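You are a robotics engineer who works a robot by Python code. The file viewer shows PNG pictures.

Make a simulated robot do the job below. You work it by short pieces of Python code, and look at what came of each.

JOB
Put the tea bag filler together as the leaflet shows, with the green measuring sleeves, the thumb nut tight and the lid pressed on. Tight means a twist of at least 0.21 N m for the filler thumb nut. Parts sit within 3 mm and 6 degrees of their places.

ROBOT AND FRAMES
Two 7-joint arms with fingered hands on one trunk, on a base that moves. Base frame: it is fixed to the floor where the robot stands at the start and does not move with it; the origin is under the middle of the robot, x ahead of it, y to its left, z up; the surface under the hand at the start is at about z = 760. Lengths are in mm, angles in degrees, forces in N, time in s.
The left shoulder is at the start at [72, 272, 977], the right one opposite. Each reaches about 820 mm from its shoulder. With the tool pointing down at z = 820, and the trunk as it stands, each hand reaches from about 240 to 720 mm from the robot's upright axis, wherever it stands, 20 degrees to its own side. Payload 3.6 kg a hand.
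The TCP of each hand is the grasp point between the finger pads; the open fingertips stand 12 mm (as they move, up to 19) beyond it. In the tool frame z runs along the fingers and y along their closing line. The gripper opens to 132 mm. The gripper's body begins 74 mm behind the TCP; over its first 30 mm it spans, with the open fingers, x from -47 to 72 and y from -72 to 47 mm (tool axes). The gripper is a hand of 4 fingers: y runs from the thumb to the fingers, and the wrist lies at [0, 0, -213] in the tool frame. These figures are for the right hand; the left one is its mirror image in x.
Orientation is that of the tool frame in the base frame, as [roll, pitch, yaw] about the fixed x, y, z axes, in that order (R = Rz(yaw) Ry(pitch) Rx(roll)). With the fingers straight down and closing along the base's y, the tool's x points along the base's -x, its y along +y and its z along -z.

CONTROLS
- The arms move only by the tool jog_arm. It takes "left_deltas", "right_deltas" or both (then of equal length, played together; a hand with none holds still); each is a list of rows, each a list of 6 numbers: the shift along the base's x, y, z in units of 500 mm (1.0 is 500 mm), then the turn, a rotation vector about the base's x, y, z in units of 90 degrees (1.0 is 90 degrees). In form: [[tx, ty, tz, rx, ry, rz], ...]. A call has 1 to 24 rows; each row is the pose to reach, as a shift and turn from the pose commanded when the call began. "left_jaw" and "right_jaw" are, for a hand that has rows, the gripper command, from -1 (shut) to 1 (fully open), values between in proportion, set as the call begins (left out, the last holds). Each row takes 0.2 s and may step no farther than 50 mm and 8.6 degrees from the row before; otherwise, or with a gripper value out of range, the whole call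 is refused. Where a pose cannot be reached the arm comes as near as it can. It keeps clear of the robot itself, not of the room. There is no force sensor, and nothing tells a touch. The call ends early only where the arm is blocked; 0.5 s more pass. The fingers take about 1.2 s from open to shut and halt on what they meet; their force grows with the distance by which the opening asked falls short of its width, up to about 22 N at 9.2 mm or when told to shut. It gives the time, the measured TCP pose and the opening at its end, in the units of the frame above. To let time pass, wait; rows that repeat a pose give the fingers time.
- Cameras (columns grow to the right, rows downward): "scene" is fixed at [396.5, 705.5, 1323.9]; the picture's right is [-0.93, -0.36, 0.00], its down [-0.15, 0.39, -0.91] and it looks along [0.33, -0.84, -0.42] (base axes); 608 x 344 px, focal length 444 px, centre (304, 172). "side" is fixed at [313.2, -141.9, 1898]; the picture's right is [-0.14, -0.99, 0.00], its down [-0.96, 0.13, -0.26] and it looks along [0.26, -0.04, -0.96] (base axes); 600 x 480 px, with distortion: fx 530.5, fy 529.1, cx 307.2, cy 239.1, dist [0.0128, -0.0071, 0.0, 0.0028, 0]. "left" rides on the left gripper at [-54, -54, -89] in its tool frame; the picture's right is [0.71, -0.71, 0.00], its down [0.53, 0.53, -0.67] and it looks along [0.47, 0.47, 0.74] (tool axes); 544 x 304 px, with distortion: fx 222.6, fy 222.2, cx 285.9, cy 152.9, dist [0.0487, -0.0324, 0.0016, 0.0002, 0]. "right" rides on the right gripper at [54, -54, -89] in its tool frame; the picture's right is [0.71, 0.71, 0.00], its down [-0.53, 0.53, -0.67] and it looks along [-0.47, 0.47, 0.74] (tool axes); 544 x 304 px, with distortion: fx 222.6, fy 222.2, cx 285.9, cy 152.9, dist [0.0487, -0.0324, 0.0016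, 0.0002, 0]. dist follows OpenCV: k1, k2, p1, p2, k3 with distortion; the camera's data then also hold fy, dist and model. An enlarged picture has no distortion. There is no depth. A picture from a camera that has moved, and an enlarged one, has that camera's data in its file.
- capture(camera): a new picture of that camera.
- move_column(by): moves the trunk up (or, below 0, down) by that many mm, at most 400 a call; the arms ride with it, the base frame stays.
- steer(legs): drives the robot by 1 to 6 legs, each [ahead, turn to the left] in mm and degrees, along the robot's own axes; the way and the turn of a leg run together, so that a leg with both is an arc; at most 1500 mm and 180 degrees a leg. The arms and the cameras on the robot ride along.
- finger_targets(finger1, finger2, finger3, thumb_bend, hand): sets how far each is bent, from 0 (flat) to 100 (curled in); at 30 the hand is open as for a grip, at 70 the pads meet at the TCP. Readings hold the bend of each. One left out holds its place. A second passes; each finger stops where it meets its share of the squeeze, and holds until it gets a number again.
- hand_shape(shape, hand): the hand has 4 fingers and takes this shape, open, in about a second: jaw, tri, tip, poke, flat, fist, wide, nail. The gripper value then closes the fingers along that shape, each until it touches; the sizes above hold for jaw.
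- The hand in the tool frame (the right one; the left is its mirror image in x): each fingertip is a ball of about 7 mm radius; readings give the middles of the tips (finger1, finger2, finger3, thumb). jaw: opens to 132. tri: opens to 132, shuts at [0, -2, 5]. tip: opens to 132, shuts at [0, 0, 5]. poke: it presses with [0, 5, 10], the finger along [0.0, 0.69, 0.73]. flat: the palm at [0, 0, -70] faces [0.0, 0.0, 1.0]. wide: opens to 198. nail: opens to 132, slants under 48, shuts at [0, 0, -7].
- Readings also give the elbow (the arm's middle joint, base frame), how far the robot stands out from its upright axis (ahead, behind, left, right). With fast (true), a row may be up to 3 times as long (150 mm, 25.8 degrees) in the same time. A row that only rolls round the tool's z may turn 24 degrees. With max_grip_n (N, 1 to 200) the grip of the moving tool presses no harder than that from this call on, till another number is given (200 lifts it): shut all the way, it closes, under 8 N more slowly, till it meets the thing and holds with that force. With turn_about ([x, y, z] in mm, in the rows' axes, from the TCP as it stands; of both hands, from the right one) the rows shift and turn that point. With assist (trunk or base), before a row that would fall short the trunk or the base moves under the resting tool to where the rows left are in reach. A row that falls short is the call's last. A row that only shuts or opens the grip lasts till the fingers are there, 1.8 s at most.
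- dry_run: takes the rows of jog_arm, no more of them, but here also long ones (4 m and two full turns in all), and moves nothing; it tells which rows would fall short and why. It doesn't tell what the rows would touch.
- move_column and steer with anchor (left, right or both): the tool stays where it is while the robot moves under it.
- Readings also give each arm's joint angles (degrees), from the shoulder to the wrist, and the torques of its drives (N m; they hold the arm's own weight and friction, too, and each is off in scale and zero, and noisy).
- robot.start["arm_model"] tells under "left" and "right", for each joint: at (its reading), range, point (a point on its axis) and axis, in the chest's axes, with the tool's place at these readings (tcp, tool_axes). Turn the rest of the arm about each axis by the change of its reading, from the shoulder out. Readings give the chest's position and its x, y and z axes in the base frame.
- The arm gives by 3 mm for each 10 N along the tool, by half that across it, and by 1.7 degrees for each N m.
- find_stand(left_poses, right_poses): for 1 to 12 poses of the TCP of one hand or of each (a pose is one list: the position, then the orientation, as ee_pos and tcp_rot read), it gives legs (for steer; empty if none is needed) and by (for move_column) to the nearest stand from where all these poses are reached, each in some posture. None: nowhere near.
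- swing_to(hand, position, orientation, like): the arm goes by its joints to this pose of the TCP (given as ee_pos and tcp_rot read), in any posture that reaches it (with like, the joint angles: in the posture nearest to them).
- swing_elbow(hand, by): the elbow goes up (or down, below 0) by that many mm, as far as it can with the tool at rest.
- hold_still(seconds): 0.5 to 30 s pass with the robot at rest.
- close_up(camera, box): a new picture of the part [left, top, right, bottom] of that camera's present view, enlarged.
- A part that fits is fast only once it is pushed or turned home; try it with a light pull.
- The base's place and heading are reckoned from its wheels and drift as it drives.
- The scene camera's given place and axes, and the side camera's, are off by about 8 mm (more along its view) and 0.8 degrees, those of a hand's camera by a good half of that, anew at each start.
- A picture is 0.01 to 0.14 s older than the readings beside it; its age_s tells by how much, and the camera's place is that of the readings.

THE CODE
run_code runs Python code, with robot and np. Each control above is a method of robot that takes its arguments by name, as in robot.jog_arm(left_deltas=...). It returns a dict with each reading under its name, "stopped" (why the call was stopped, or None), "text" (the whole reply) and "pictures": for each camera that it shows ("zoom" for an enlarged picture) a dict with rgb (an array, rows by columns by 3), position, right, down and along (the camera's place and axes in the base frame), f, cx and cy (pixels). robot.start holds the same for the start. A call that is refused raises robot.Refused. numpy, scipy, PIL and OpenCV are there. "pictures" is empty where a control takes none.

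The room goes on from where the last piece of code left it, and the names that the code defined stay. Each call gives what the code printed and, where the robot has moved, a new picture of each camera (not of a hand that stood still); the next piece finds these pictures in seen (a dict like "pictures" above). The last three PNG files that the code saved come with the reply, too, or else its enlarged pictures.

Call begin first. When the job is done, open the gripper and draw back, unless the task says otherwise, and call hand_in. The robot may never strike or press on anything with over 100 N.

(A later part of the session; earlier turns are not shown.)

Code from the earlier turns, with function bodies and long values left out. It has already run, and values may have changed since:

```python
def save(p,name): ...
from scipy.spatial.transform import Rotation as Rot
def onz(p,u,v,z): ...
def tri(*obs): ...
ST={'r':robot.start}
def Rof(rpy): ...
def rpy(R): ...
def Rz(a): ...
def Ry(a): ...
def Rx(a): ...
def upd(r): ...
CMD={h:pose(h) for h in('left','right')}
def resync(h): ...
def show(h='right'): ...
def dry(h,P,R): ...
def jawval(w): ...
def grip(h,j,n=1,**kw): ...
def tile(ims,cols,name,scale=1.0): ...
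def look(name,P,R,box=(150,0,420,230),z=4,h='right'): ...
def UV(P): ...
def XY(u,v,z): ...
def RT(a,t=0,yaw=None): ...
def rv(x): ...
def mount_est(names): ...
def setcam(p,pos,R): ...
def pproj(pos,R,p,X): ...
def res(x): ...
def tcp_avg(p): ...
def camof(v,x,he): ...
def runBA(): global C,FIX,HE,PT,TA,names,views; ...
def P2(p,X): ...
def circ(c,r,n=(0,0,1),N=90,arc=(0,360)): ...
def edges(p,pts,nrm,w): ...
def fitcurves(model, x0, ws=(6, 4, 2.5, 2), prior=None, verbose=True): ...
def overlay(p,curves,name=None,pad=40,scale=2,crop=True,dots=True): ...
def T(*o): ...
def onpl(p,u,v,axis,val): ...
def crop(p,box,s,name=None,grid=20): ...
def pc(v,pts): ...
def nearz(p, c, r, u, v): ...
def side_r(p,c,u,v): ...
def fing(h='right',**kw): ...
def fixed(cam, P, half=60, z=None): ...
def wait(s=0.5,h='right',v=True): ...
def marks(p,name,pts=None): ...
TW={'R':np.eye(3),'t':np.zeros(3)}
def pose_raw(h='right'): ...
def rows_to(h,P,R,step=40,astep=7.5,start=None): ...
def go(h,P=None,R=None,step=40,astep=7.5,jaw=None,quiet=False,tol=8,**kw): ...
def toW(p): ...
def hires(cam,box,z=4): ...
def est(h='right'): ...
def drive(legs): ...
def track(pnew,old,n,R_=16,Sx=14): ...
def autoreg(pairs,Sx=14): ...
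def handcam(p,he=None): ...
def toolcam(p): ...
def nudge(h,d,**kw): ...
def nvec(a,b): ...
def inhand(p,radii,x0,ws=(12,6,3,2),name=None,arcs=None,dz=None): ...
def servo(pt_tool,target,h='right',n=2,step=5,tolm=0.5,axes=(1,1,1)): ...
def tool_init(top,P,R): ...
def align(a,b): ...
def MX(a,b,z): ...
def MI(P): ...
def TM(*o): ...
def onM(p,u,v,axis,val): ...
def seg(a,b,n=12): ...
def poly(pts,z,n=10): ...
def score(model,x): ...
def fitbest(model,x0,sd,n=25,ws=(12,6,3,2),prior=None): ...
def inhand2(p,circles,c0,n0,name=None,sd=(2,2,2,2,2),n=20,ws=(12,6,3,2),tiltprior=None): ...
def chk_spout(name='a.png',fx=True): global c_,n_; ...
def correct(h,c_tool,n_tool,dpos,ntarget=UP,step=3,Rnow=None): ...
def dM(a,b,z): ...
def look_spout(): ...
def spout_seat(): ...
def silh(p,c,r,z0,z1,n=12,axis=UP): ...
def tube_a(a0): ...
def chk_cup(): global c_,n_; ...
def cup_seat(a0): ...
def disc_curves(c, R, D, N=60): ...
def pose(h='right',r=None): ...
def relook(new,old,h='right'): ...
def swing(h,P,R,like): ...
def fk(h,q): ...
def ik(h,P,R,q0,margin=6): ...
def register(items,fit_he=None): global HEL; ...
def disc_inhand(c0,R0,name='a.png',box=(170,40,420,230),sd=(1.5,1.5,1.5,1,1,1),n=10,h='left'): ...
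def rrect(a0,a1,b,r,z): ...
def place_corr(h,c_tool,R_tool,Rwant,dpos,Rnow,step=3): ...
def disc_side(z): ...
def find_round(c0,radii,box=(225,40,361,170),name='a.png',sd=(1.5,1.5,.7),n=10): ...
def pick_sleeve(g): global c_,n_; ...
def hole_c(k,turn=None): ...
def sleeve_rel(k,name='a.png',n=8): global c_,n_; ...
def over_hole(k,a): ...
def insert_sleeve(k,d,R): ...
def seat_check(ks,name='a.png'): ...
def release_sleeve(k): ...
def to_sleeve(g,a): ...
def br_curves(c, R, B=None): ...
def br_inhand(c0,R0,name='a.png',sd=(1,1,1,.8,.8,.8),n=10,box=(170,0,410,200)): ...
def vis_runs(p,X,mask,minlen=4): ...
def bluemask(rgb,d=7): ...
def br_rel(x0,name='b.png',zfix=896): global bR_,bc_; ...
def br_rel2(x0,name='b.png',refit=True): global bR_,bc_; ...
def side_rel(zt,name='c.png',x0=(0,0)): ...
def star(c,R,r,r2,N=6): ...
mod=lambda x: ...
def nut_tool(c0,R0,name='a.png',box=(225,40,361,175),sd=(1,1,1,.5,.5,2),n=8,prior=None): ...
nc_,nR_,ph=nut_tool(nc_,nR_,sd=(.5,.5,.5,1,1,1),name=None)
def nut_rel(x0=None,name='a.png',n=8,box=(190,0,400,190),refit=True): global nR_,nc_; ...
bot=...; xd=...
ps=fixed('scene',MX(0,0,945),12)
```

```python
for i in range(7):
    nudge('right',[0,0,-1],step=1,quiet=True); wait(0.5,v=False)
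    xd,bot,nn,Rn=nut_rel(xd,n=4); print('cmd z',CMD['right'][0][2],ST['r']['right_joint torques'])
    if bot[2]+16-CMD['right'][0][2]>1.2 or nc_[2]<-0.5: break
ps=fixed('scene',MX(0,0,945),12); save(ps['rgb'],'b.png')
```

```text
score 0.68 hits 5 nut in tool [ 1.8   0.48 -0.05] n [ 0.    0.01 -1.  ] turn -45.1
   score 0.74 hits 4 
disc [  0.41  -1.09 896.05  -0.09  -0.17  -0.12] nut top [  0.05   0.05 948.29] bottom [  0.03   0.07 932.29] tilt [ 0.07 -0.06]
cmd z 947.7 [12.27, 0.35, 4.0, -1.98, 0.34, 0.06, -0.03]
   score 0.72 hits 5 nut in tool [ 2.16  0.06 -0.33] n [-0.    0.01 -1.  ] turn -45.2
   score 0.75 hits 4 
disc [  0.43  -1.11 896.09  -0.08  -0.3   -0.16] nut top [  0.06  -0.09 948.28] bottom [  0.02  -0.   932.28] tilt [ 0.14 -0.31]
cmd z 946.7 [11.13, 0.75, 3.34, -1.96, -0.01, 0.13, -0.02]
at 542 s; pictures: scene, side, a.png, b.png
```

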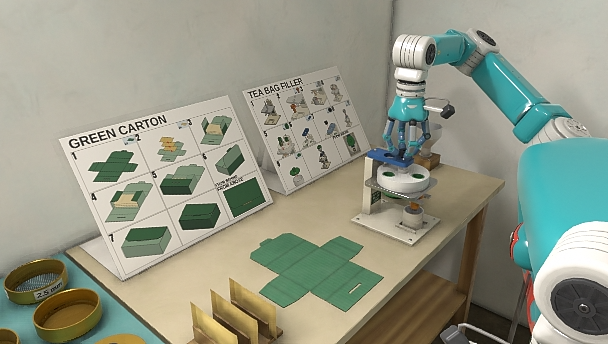

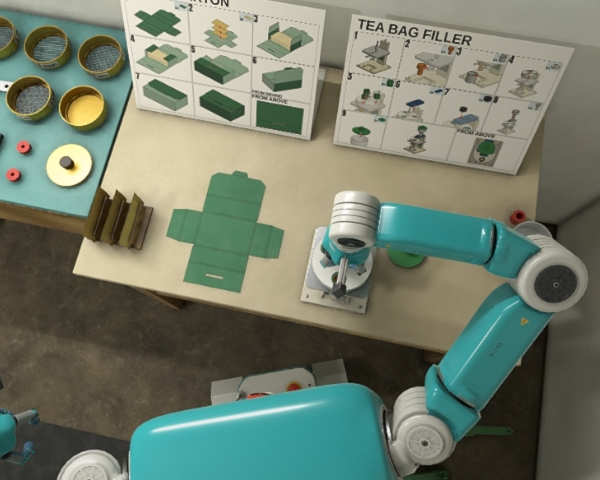

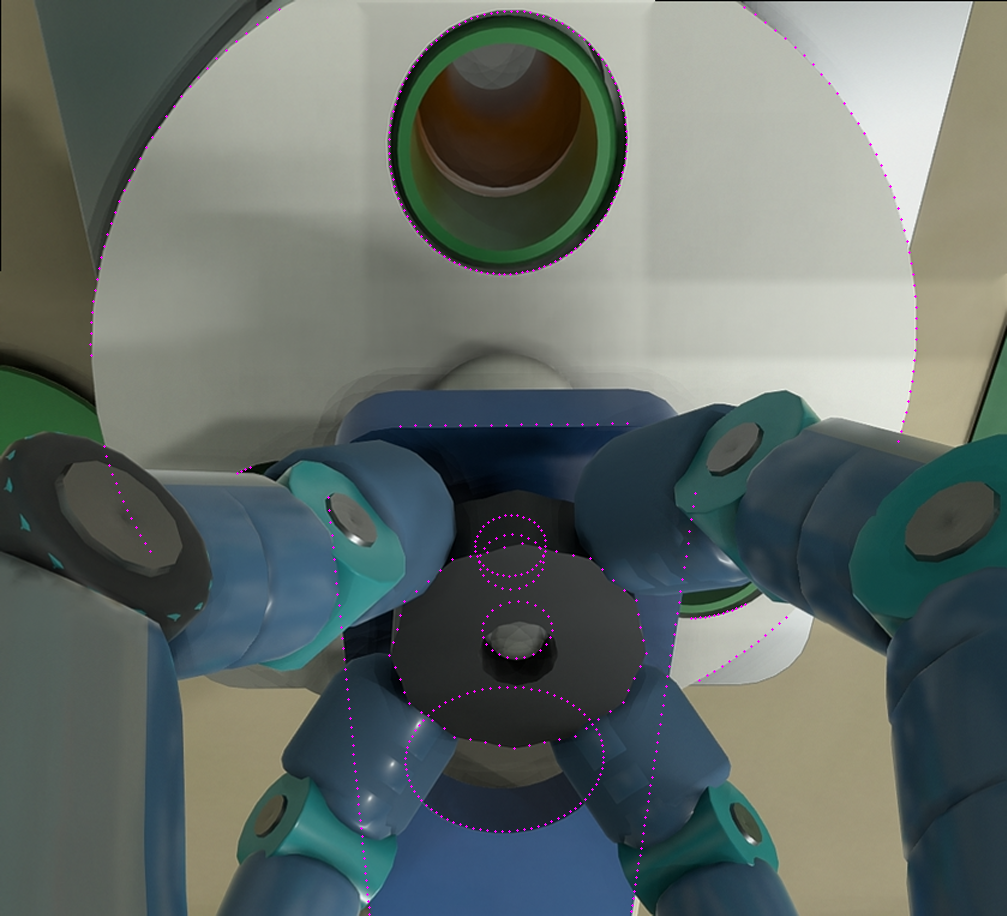

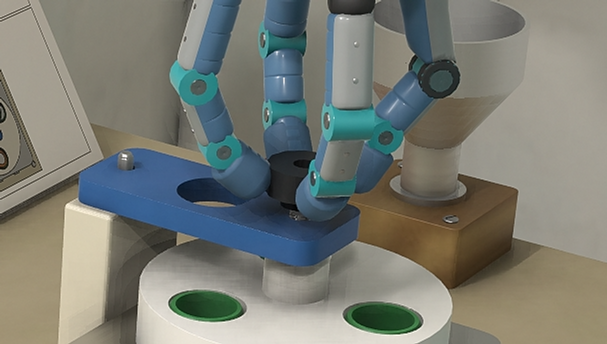

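```python
def turn(deg,dz=0,c=None,astep=7.5,h='right',**kw):
    # deg>0: clockwise from above, about the vertical through the tool point c
    c=nc_ if c is None else c; P0,R0=CMD[h]; piv=P0+R0@c; n=max(1,int(np.ceil(abs(deg)/astep))); assert n<=24
    rows=[]
    for k in range(1,n+1):
        dR=Rz(-deg*k/n); Pk=piv+dR@(P0-piv)+[0,0,dz*k/n]
        rows.append([float(v) for v in np.r_[TW['R'].T@(Pk-P0)/500,TW['R'].T@np.array([0,0,-deg*k/n])/90]])
    r=upd(robot.jog_arm(**{h+'_deltas':rows},**kw)); CMD[h]=(Pk,dR@R0)
    head=r['text'].split('\nt: ')[0] if not r['text'].startswith('t: ') else ''
    P,R=pose(h); ea=Rot.from_matrix(R@CMD[h][1].T).as_rotvec(degrees=True)
    print(head[:200],'stopped',r.get('stopped'),'t',r['t'],'err',UV(P-Pk),'aerr',ea,'q7',r[h+'_joint angles'][6],'tq',r[h+'_joint torques'],'w',r[h+'_width'])
    return r
for i in range(2):
    turn(45,-0.2); wait(0.5,v=False); xd,bot,nn,Rn=nut_rel(xd,n=4); print(ST['r']['right_joint torques'])
```

```text
stopped None t 543.5 err [ 0.77 -1.39  2.  ] aerr [-0.07 -0.19 -0.09] q7 -89.4 tq [11.16, 0.73, 3.31, -1.91, 0.12, 0.32, -0.04] w 23.7
   score 0.65 hits 5 nut in tool [ 2.26  0.26 -0.15] n [-0.  0. -1.] turn -47.2
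   score 0.73 hits 4 
disc [ -0.13  -1.12 896.76   0.06  -0.49  -0.05] nut top [  0.26  -0.17 947.91] bottom [  0.23  -0.03 931.91] tilt [ 0.09 -0.5 ]
[10.7, 0.71, 3.38, -1.82, 0.09, 0.3, 0.03]
 stopped None t 545.8 err [ 0.5  -0.75  1.6 ] aerr [-0.28 -0.35 -0.29] q7 -45.9 tq [10.85, 0.0, 3.21, -1.58, 0.42, 0.1, 0.08] w 25.0
   score 0.62 hits 5 nut in tool [ 2.32  0.31 -0.62] n [ 0.    0.01 -1.  ] turn -47.7
   score 0.77 hits 4 
disc [  0.21  -0.18 896.65   0.09  -0.1   -0.3 ] nut top [  0.63   0.25 947.75] bottom [  0.56   0.28 931.75] tilt [ 0.25 -0.13]
[10.41, -0.11, 3.28, -1.6, 0.43, 0.14, 0.01]
at 546 s; pictures: scene, right, side, a.png
```

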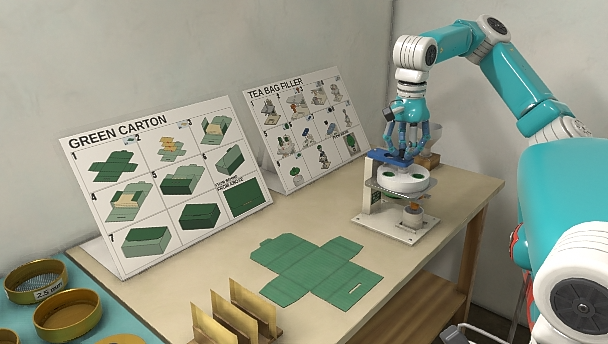

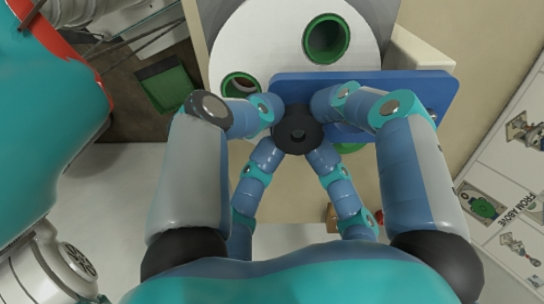

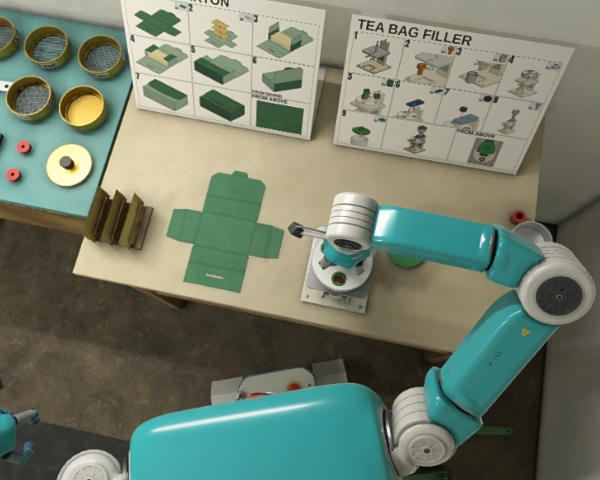

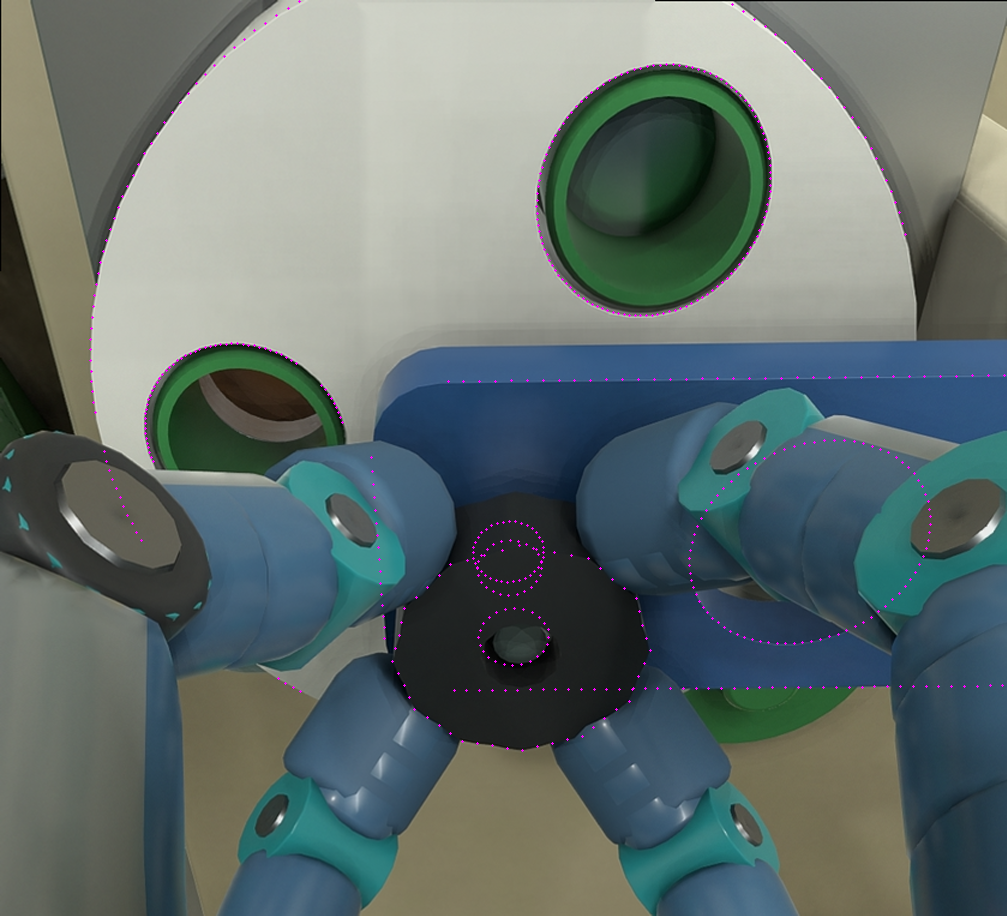

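```python
tot=90
for i in range(4):
    turn(50,-0.2); tot+=50; wait(0.5,v=False); xd,bot,nn,Rn=nut_rel(xd,n=4); print(tot,ST['r']['right_joint torques'])
```

```text
stopped None t 548.2 err [ 2.31 -2.41  1.4 ] aerr [-0.13 -0.05 -0.29] q7 1.6 tq [10.29, -0.85, 3.58, -1.53, 0.76, -0.11, 0.07] w 24.1
   score 0.62 hits 5 nut in tool [ 2.73  0.04 -0.75] n [ 0.    0.01 -1.  ] turn -47.5
   score 0.78 hits 1 
disc [  2.07  -1.58 896.85   0.48   0.42   0.04] nut top [  0.2    0.83 947.54] bottom [  0.19   0.82 931.54] tilt [0.04 0.05]
140 [10.36, -1.06, 3.63, -1.44, 0.69, -0.17, 0.06]
 stopped None t 550.6 err [ 1.   -2.21  1.5 ] aerr [-0.34  0.11 -0.19] q7 47.6 tq [10.34, -1.61, 3.46, -1.83, 0.62, -0.36, 0.07] w 23.7
   score 0.67 hits 5 nut in tool [ 2.71 -0.13 -0.8 ] n [ 0.    0.01 -1.  ] turn -48.0
   score 0.79 hits 1 
disc [  0.6   -0.92 896.86  -0.19   0.53   0.32] nut top [  0.32   0.67 947.52] bottom [  0.44   0.53 931.52] tilt [-0.45  0.52]
190 [10.02, -1.54, 3.58, -1.79, 0.59, -0.34, 0.02]
 stopped None t 553.0 err [ 0.55 -3.57  1.2 ] aerr [-0.24  0.53  0.01] q7 95.5 tq [9.84, -1.44, 3.47, -2.35, 0.27, -0.69, 0.08] w 25.1
   score 0.78 hits 5 nut in tool [ 2.75 -0.35 -0.98] n [ 0.01  0.01 -1.  ] turn -48.8
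   score 0.65 hits 4 
disc [  0.56  -1.2  896.29  -0.09  -0.31  -0.54] nut top [  1.18  -0.59 947.48] bottom [  1.1   -0.53 931.48] tilt [ 0.29 -0.24]
240 [10.11, -1.56, 3.52, -2.36, 0.28, -0.61, 0.04]
 stopped None t 555.4 err [-1.32 -3.22  1.3 ] aerr [-0.01  0.1   0.11] q7 144.4 tq [9.81, -1.11, 3.12, -2.48, 0.12, -0.39, 0.06] w 23.6
   score 0.72 hits 5 nut in tool [ 2.46 -0.38 -0.9 ] n [ 0.  0. -1.] turn -49.4
   score 0.55 hits 3 
disc [ -0.2   -0.79 896.1    0.03   0.05  -0.42] nut top [  0.59  -0.18 947.43] bottom [  0.51  -0.25 931.43] tilt [0.29 0.24]
290 [9.63, -1.1, 3.21, -2.42, 0.12, -0.4, 0.03]
at 556 s; pictures: scene, right, side, a.png
```

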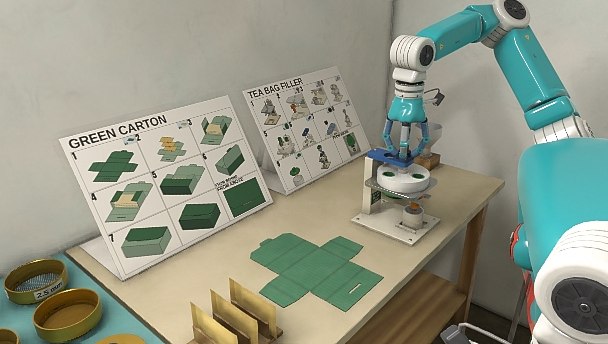

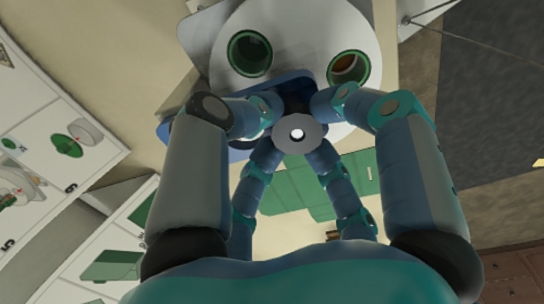

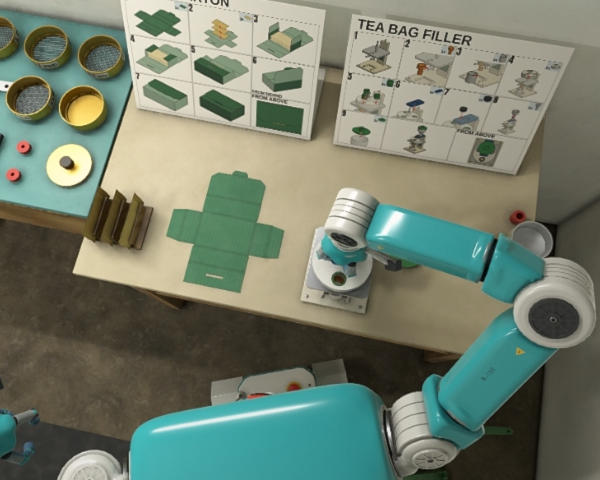

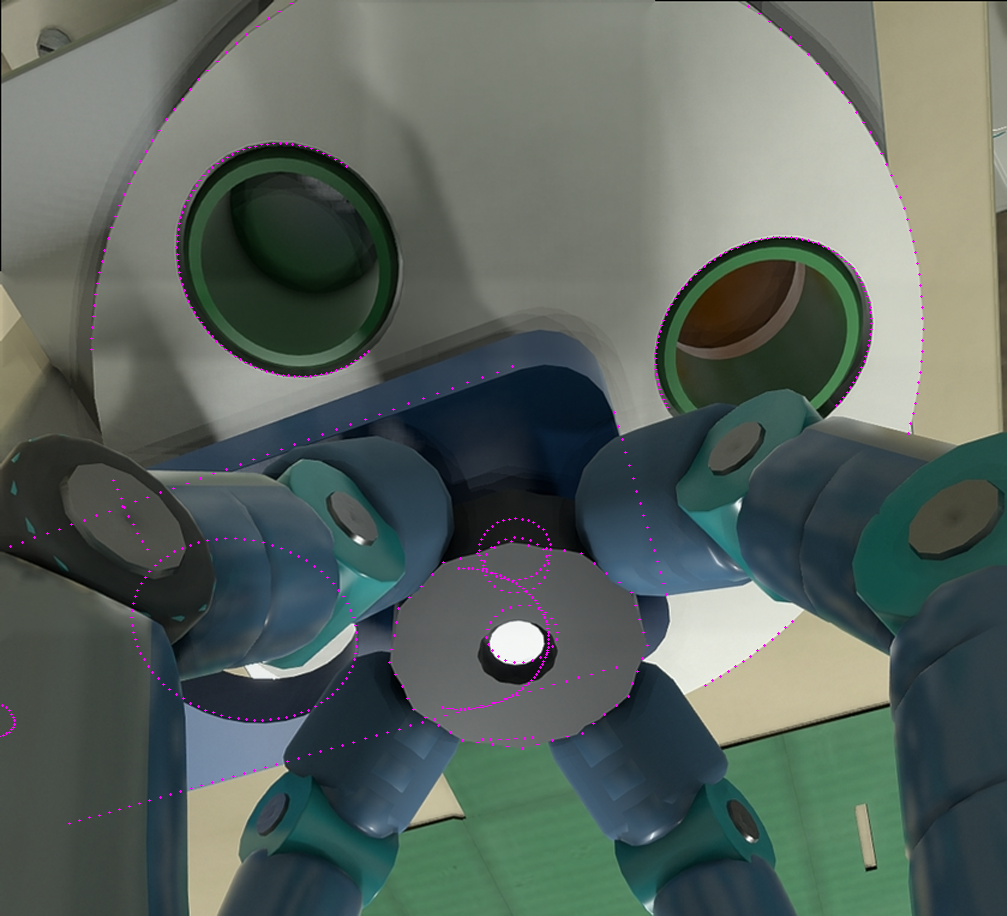

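```python
def flute(Rr): return (np.degrees(np.arctan2(Rr[1,0],Rr[0,0]))+45+15)%30-15
def regrip(back=285,force=10,zt=0.3,name='a.png'):
    global nc_,nR_
    grip('right',jawval(42)); wait(0.4,v=False)
    nc_,nR_,ph=nut_tool(nc_,nR_,sd=(1,1,1,.3,.3,2),name=None,n=6,prior=lambda x:x[3:5]*3)
    R=tcp_avg(ph)[1]; d=R@(nc_-[0,0,zt]); nudge('right',d,step=2,quiet=True)
    # the nut stays; the tool turns back by 'back'
    Rw=CMD['right'][1]@nR_; f=flute(nR_)
    turn(-back/2,0,c=np.zeros(3),astep=8); turn(-back/2,0,c=np.zeros(3),astep=8); wait(0.4,v=False)
    nR_=CMD['right'][1].T@Rw; nc_=np.array([0,0,zt])
    for k in range(2):
        nc_,nR_,ph=nut_tool(nc_,nR_,sd=(1.2,1.2,1,.3,.3,2),name=None,n=8,prior=lambda x:x[3:5]*3)
        R=tcp_avg(ph)[1]; d=R@(nc_-[0,0,zt]); f=flute(nR_); print('  off',UV(d),'flute',f)
        if np.linalg.norm(d)<0.6 and abs(f)<3: break
        Rw=CMD['right'][1]@nR_
        go('right',CMD['right'][0]+d*0.8,CMD['right'][1]@Rz(f),step=2,quiet=True); wait(0.4,v=False)
        nR_=CMD['right'][1].T@Rw; nc_=np.array([0,0,zt])
    grip('right',-1,max_grip_n=force); wait(0.6,v=True)
    nc_,nR_,ph=nut_tool(nc_,nR_,sd=(.6,.6,.5,.3,.3,1),name=name,n=6,prior=lambda x:x[3:5]*3)
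    print('q',ST['r']['right_joint angles'],ST['r']['right_joint torques'])
regrip(300)
xd,bot,nn,Rn=nut_rel(np.array([0.3,-1,896,0,0,0]),n=6,name='b.png')
```

```text
right width 42.1 bend [57.0, 57.0, 57.0, 58.0] tips [[27.2, -0.3, 5.3], [0.4, 27.9, 5.0], [-26.9, 0.2, 4.6], [-0.5, -28.7, 5.3]]
Traceback (most recent call last):
  File "code124", line 21, in <module>
    regrip(300)
    ~~~~~~^^^^^
  File "code124", line 4, in regrip
    grip('right',jawval(42)); wait(0.4,v=False)
                              ~~~~^^^^^^^^^^^^^
  File "code20", line 3, in wait
    r=upd(robot.hold_still(seconds=s))
          ~~~~~~~~~~~~~~~~^^^^^^^^^^^
Refused: 0.4 is not a number from 0.5 to 30
at 557 s; pictures: scene, right, side
```

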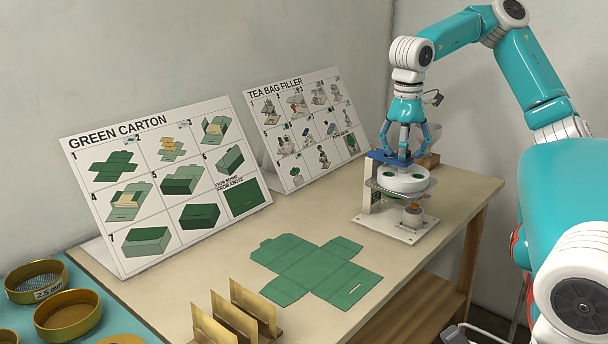

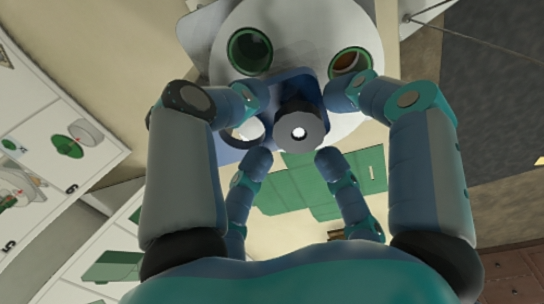

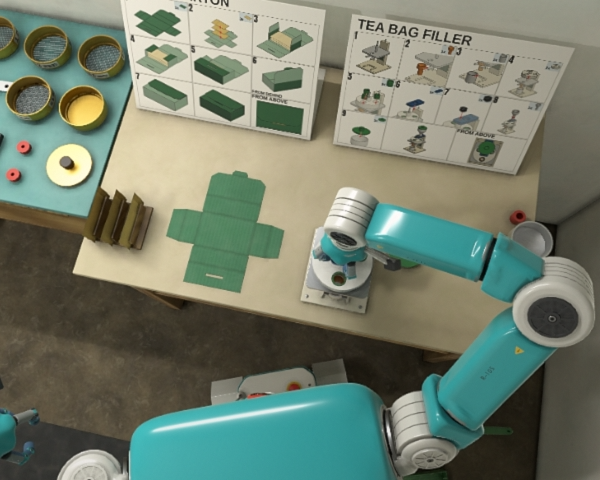

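```python
_wait=wait
def wait(s,h='right',v=True): return _wait(max(0.5,s),h,v)
regrip(300)
xd,bot,nn,Rn=nut_rel(np.array([0.3,-1,896,0,0,0]),n=6,name='b.png')
```

```text
right width 42.1 bend [57.0, 57.0, 57.0, 58.0] tips [[27.2, -0.3, 5.3], [0.4, 27.9, 5.0], [-27.7, 0.1, 5.6], [-0.5, -28.7, 5.3]]
   score 0.75 hits 5 nut in tool [ 4.09 -1.06 -1.89] n [ 0.  0. -1.] turn -50.0
 stopped None t 563.2 err [ 0.84 -2.83  1.1 ] aerr [-0.58 -0.07  0.11] q7 4.6 tq [11.42, 0.39, 3.8, -2.31, 0.15, -0.07, -0.08] w 42.1
 stopped None t 567.4 err [-0.27 -2.69  2.2 ] aerr [ 0.37 -0.35  0.21] q7 -138.7 tq [12.12, 0.88, 4.13, -2.13, 0.1, 0.04, -0.06] w 42.1
   score 0.82 hits 6 nut in tool [0.21 0.11 0.84] n [ 0.    0.01 -1.  ] turn -109.9
  off [-0.11  0.21 -0.54] flute -4.893783587453356
   score 0.75 hits 4 nut in tool [0.48 0.27 0.31] n [ 0.    0.01 -1.  ] turn -105.1
  off [-0.28  0.47 -0.01] flute -0.0634226902423336
right width 22.0 bend [63.0, 62.0, 63.0, 64.0] tips [[18.9, 0.2, 4.8], [0.0, 20.2, 5.1], [-18.3, 0.6, 5.5], [0.5, -16.5, 5.9]]
w 22.1 bend [63.0, 62.0, 63.0, 64.0] tips [[17.8, -0.1, 5.4], [0.0, 20.2, 5.1], [-17.6, 0.1, 4.8], [0.5, -16.5, 5.9]]
   score 0.68 hits 6 nut in tool [0.66 0.81 0.1 ] n [-0.    0.01 -1.  ] turn -105.1
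q [114.5, 70.2, -66.2, 115.3, -59.9, 100.5, -143.1] [12.98, 1.1, 4.16, -2.1, 0.01, -0.31, -0.01]
   score 0.68 hits 5 nut in tool [0.66 0.8  0.1 ] n [-0.    0.01 -1.  ] turn -105.1
   score 0.66 hits 6 
disc [ -0.14  -1.68 895.93  -0.08   0.03  -0.06] nut top [ -0.11   0.03 947.56] bottom [ -0.21   0.04 931.56] tilt [ 0.34 -0.05]
at 571 s; pictures: scene, right, side, a.png, b.png
```

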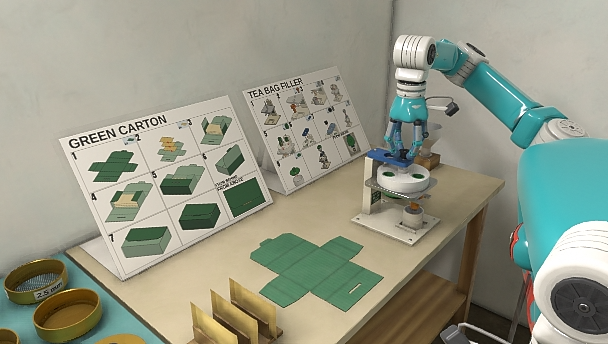

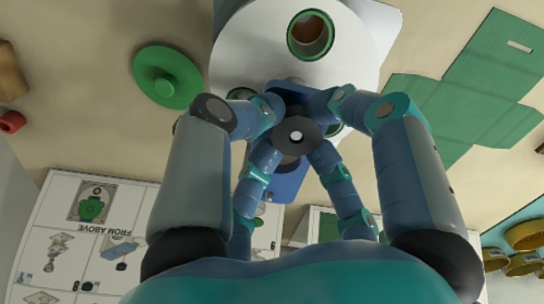

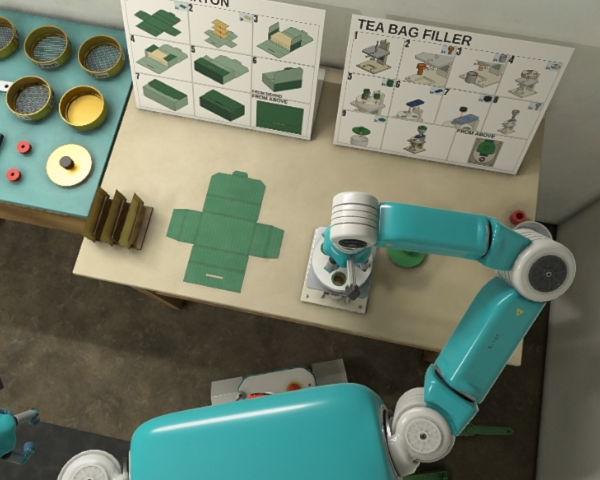

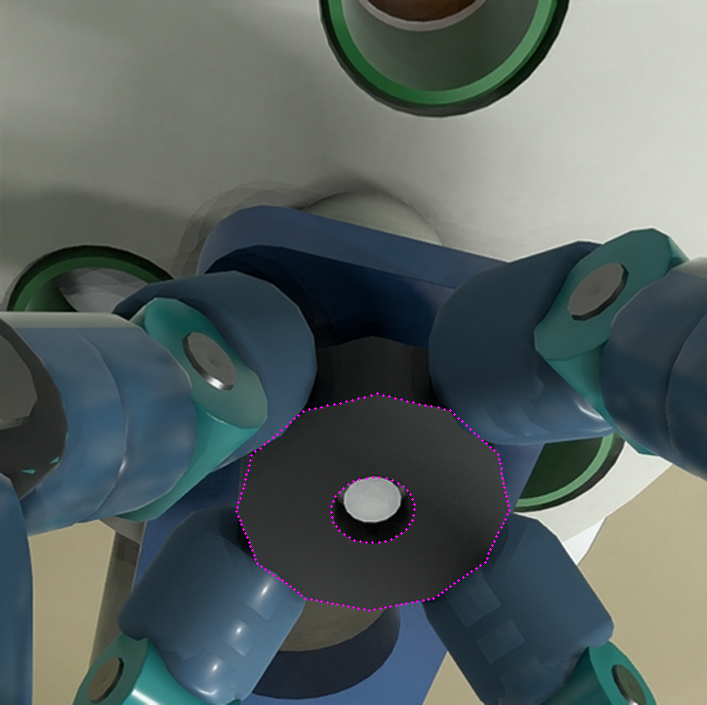

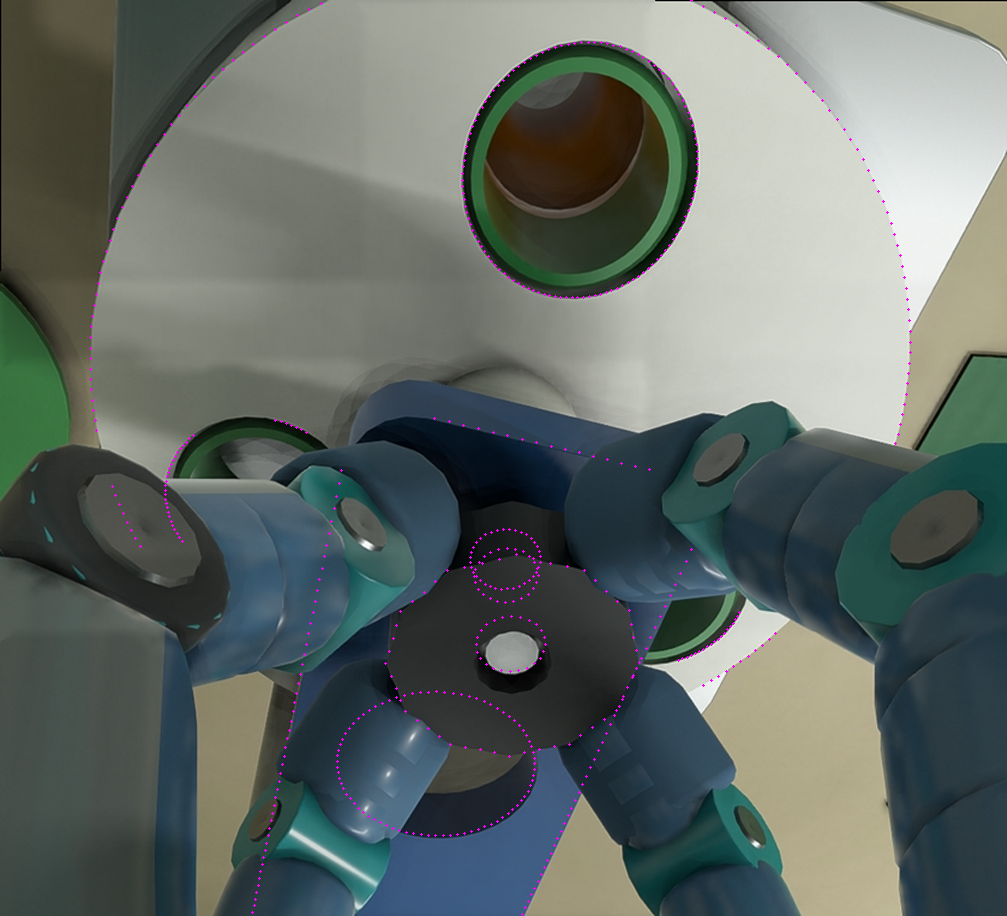

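```python
def stroke(total=300,seg_=100,pitch=1.15,piv=None):
    global nc_,nR_
    piv=np.array([0.4,0.3,0]) if piv is None else piv; done=0; f0=flute(nR_)
    while done<total-1:
        d=min(seg_,total-done); turn(d,-pitch*d/360,c=piv,astep=8); done+=d; wait(0.5,v=False)
        nc_,nR_,ph=nut_tool(nc_,nR_,sd=(.5,.5,.5,.3,.3,3),n=8,prior=lambda x:x[3:5]*3)
        tq=ST['r']['right_joint torques'][6]; print('   done',done,'slip %.1f'%(flute(nR_)-f0),'tq7',tq)
        if abs(flute(nR_)-f0)>7 or abs(tq)>0.16: print('RESISTS'); return False
    return True
ok=stroke(300)
xd,bot,nn,Rn=nut_rel(np.array([0.3,-1,896,0,0,0]),n=6,name='b.png')
```

```text
stopped None t 573.8 err [ 0.97 -0.92 -0.25] aerr [-0.1   0.17 -0.38] q7 -46.8 tq [12.77, 0.91, 3.75, -1.9, 0.32, 0.34, 0.1] w 22.2
   score 0.57 hits 8 nut in tool [0.96 1.03 0.06] n [-0.  0. -1.] turn -108.6
   done 100 slip -3.5 tq7 0.03
 stopped None t 577.3 err [ 1.17 -1.3   1.87] aerr [ 0.05  0.44 -0.18] q7 47.6 tq [12.96, -0.25, 3.95, -2.21, 0.51, 0.03, 0.06] w 22.2
   score 0.65 hits 8 nut in tool [0.86 0.79 0.22] n [-0.  0. -1.] turn -110.4
   done 200 slip -5.2 tq7 0.03
 stopped None t 580.8 err [ 0.26 -2.36  0.69] aerr [ 0.06  0.21 -0.48] q7 141.4 tq [12.11, -1.44, 4.26, -2.83, 0.53, -0.42, 0.07] w 22.1
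   score 0.62 hits 8 nut in tool [ 0.84  0.12 -0.19] n [-0.  0. -1.] turn -111.7
   done 300 slip -6.5 tq7 0.01
   score 0.61 hits 5 nut in tool [ 0.84  0.13 -0.18] n [-0.    0.01 -1.  ] turn -111.7
   score 0.57 hits 5 
disc [ -0.77  -1.43 896.88  -0.01   0.18  -0.41] nut top [  0.61  -0.22 946.48] bottom [  0.47  -0.34 930.48] tilt [0.5  0.42]
at 581 s; pictures: scene, right, side, a.png, b.png
```

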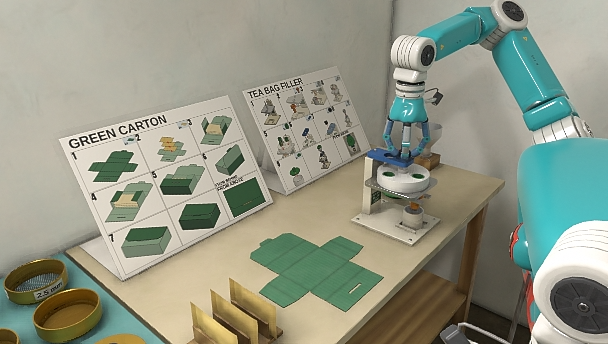

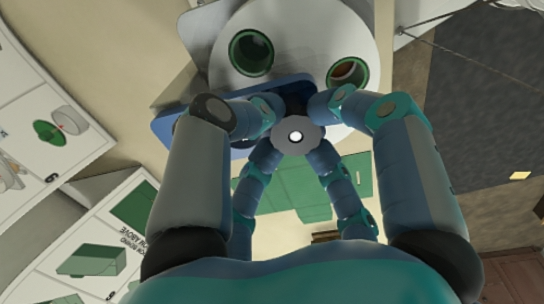

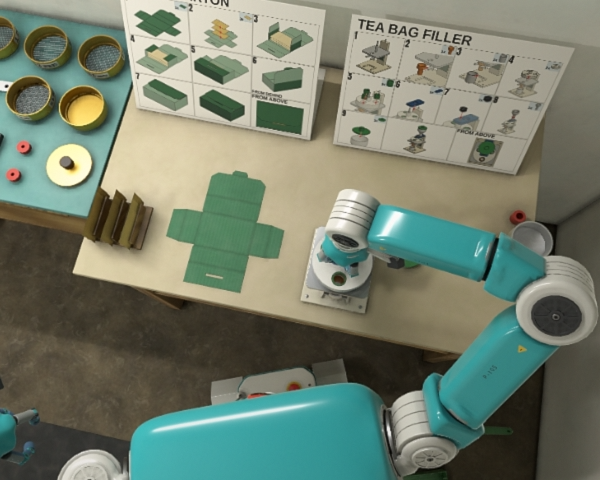

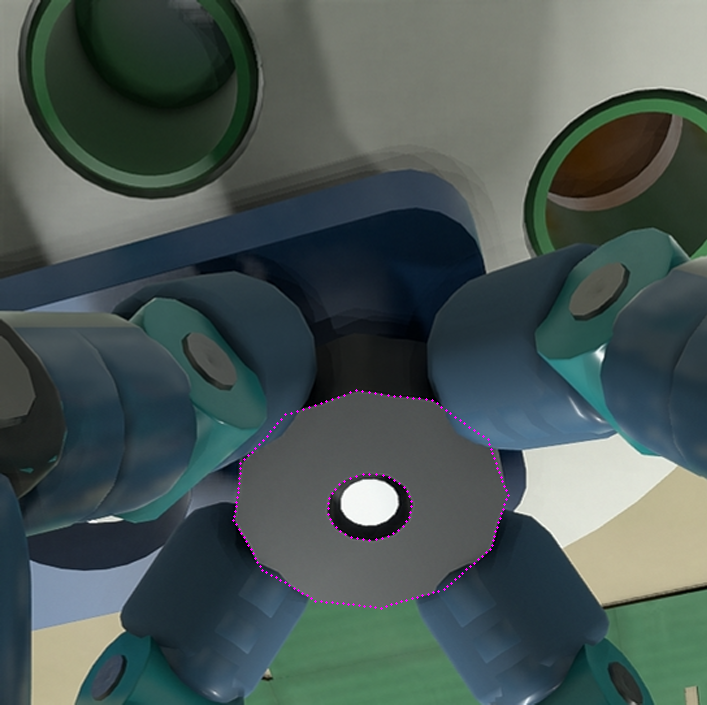

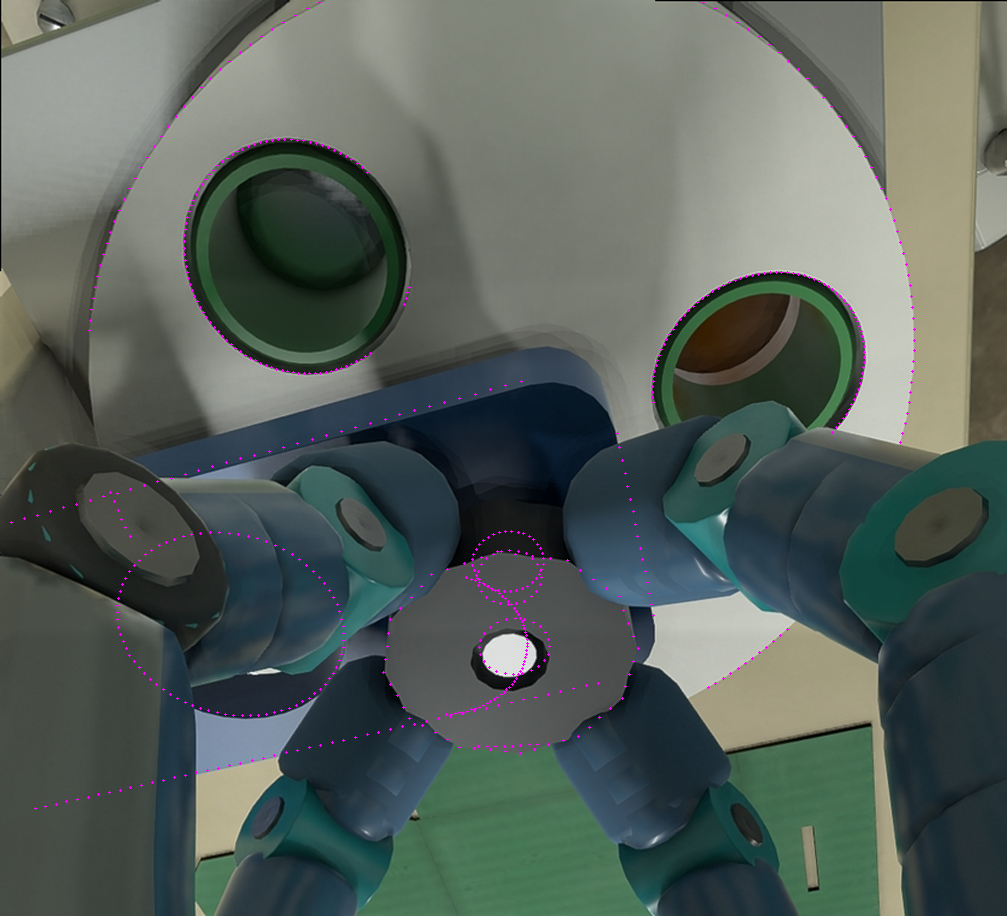

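```python
def stroke(total=300,seg_=100,pitch=1.25,piv=None):
    global nc_,nR_
    piv=np.array([0.4,0.3,0]) if piv is None else piv; done=0; f0=flute(nR_)
    while done<total-1:
        d=min(seg_,total-done); r=turn(d,-pitch*d/360,c=piv,astep=8); tq0=r['right_joint torques'][6]; done+=d; wait(0.5,v=False)
        nc_,nR_,ph=nut_tool(nc_,nR_,sd=(.5,.5,.5,.3,.3,3),n=8,prior=lambda x:x[3:5]*3)
        tq=ST['r']['right_joint torques'][6]; s=(flute(nR_)-f0+15)%30-15; f0=flute(nR_); print('   done',done,'slip %.1f'%s,'tq7',tq0,tq)
        if abs(s)>5.5 or abs(tq)>0.14 or abs(tq0)>0.18: print('RESISTS'); return False
    return True
for k in range(2):
    regrip(300,force=12)
    xd,bot,nn,Rn=nut_rel(np.array([0.3,-1,896,0,0,0]),n=6,name=None,refit=False)
    ok=stroke(300)
    if not ok: break
xd,bot,nn,Rn=nut_rel(np.array([0.3,-1,896,0,0,0]),n=6,name='b.png')
```

```text
right width 42.5 bend [58.0, 58.0, 57.0, 58.0] tips [[27.0, 0.3, 4.7], [0.7, 26.4, 5.2], [-27.4, -0.1, 5.5], [0.2, -28.2, 4.9]]
   score 0.78 hits 2 nut in tool [ 0.94 -1.38  0.94] n [ 0.    0.01 -1.  ] turn -111.0
 stopped None t 587.6 err [ 1.77 -1.59  1.73] aerr [-0.57  0.2   0.22] q7 0.3 tq [11.58, 0.0, 3.93, -2.42, 0.06, -0.01, -0.01] w 42.6
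 stopped None t 591.9 err [-0.23 -1.02  0.13] aerr [ 0.4  -0.32 -0.28] q7 -143.2 tq [12.49, 1.46, 3.94, -1.94, 0.12, -0.01, 0.06] w 42.6
   score 0.77 hits 6 nut in tool [ 0.39  1.16 -0.9 ] n [-0.    0.01 -1.  ] turn -170.9
  off [0.25 1.19 1.21] flute -5.933672599042694
   score 0.77 hits 7 nut in tool [0.04 0.58 0.61] n [-0.    0.01 -1.  ] turn -164.7
  off [ 0.2   0.55 -0.31] flute 0.27736477917
right width 22.3 bend [63.0, 62.0, 62.0, 64.0] tips [[17.5, -0.6, 4.6], [-0.1, 19.5, 5.1], [-19.9, -0.4, 5.4], [-0.6, -18.6, 6.1]]
w 22.3 bend [65.0, 63.0, 63.0, 64.0] tips [[16.9, 0.0, 4.6], [0.0, 18.9, 5.1], [-18.8, -0.5, 4.9], [-0.4, -15.3, 5.4]]
   score 0.59 hits 5 nut in tool [-0.52  0.86  0.16] n [ 0.    0.01 -1.  ] turn -164.8
q [114.3, 70.1, -66.4, 115.5, -60.1, 100.2, -148.8] [12.83, 1.4, 4.23, -2.27, -0.25, -0.28, -0.01]
   score 0.68 hits 6 
disc [  0.35  -0.8  895.99  -0.04   0.03  -0.09] nut top [ -0.03   0.03 946.46] bottom [ -0.09  -0.04 930.46] tilt [0.21 0.23]
 stopped None t 599.2 err [-0.42 -0.23  1.46] aerr [-0.1  -0.2  -0.34] q7 -52.5 tq [13.51, 1.57, 4.04, -1.97, 0.3, 0.55, 0.09] w 22.3
   score 0.56 hits 7 nut in tool [-0.22  1.18  0.66] n [ 0.    0.01 -1.  ] turn -165.9
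   done 100 slip -1.1 tq7 0.09 0.03
 stopped None t 602.9 err [ 1.8  -2.62 -0.29] aerr [-0.13  0.27 -0.34] q7 42.2 tq [12.31, -0.19, 3.88, -1.38, 0.73, -0.01, 0.07] w 22.1
   score 0.60 hits 8 nut in tool [-0.22  0.62  0.22] n [ 0.    0.01 -1.  ] turn -167.2
   done 200 slip -1.3 tq7 0.07 0.04
 stopped None t 606.5 err [-0.2  -4.1   0.95] aerr [-0.11  0.38 -0.04] q7 135.7 tq [12.17, -1.15, 4.25, -3.03, 0.27, -0.43, 0.0] w 22.2
   score 0.59 hits 8 nut in tool [-0.14  0.48  0.15] n [ 0.    0.01 -1.  ] turn -167.3
   done 300 slip -0.1 tq7 0.0 0.01
right width 42.3 bend [58.0, 58.0, 58.0, 57.0] tips [[26.7, 0.3, 4.8], [0.6, 27.4, 5.6], [-27.0, 0.1, 5.8], [0.2, -28.3, 5.1]]
   score 0.82 hits 3 nut in tool [ 0.47 -0.88  1.2 ] n [ 0.    0.01 -1.  ] turn -167.3
 stopped None t 613.2 err [-0.81 -0.84  1.06] aerr [-0.32 -0.02  0.06] q7 -5.3 tq [11.74, 0.65, 3.91, -2.09, 0.07, -0.09, 0.01] w 41.9
 stopped None t 617.4 err [ 0.07 -2.44  1.26] aerr [ 0.14 -0.14 -0.24] q7 -148.7 tq [12.1, 1.6, 4.19, -2.06, 0.13, 0.01, -0.08] w 41.9
   score 0.75 hits 4 nut in tool [ 1.57  0.51 -0.75] n [-0.    0.01 -1.  ] turn 132.6
  off [-1.21  1.12  1.06] flute -2.4297257916041985
   score 0.77 hits 5 nut in tool [-0.66  0.75 -0.6 ] n [-0.    0.01 -1.  ] turn 134.7
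  off [0.89 0.44 0.9 ] flute -0.26367248097338347
right width 21.8 bend [63.0, 63.0, 63.0, 64.0] tips [[19.1, 1.0, 4.1], [0.2, 19.3, 5.4], [-19.0, -0.2, 6.1], [0.5, -17.3, 5.0]]
w 21.8 bend [63.0, 63.0, 63.0, 64.0] tips [[18.1, -0.2, 4.9], [-0.3, 18.3, 6.0], [-17.1, 0.3, 4.4], [0.1, -17.4, 5.5]]
   score 0.72 hits 6 nut in tool [0.92 0.26 0.14] n [-0.    0.01 -1.  ] turn 135.5
q [114.2, 69.9, -65.9, 115.2, -60.1, 100.8, -151.3] [12.91, 1.11, 4.13, -1.94, 0.16, -0.24, 0.0]
   score 0.65 hits 6 
disc [  0.19  -1.69 896.16  -0.06   0.01  -0.13] nut top [ -0.02   0.04 945.42] bottom [ -0.1   -0.01 929.42] tilt [0.28 0.21]
 stopped None t 624.9 err [ 0.75 -2.45  0.04] aerr [-0.39 -0.31 -0.03] q7 -55.5 tq [13.85, 0.69, 4.52, -2.92, -0.01, -0.26, 0.06] w 21.8
   score 0.56 hits 8 nut in tool [0.65 0.12 0.67] n [-0.    0.01 -1.  ] turn 130.4
   done 100 slip -5.1 tq7 0.06 -0.05
 stopped None t 628.3 err [ 0.27 -2.21  0.39] aerr [-0.05  0.31 -0.43] q7 39.9 tq [13.52, -0.81, 4.53, -2.83, 0.33, -0.48, 0.06] w 20.9
   score 0.57 hits 8 nut in tool [1.26 0.47 0.7 ] n [-0.    0.01 -1.  ] turn 128.9
   done 200 slip -1.5 tq7 0.06 0.02
 stopped None t 631.7 err [ 1.07 -1.77 -0.76] aerr [ 0.06  0.44 -0.23] q7 133.3 tq [12.68, -1.33, 4.4, -2.85, 0.4, -0.6, 0.1] w 20.9
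   score 0.59 hits 8 nut in tool [ 1.42 -0.36  0.29] n [-0.    0.01 -1.  ] turn 128.3
   done 300 slip -0.6 tq7 0.1 0.03
   score 0.59 hits 5 nut in tool [ 1.38 -0.3   0.38] n [-0.  0. -1.] turn 128.4
   score 0.61 hits 6 
disc [ -0.2   -1.12 895.86   0.04   0.03  -0.12] nut top [  0.44  -0.27 944.38] bottom [  0.33  -0.35 928.38] tilt [0.43 0.27]
at 632 s; pictures: scene, right, side, a.png, b.png
```

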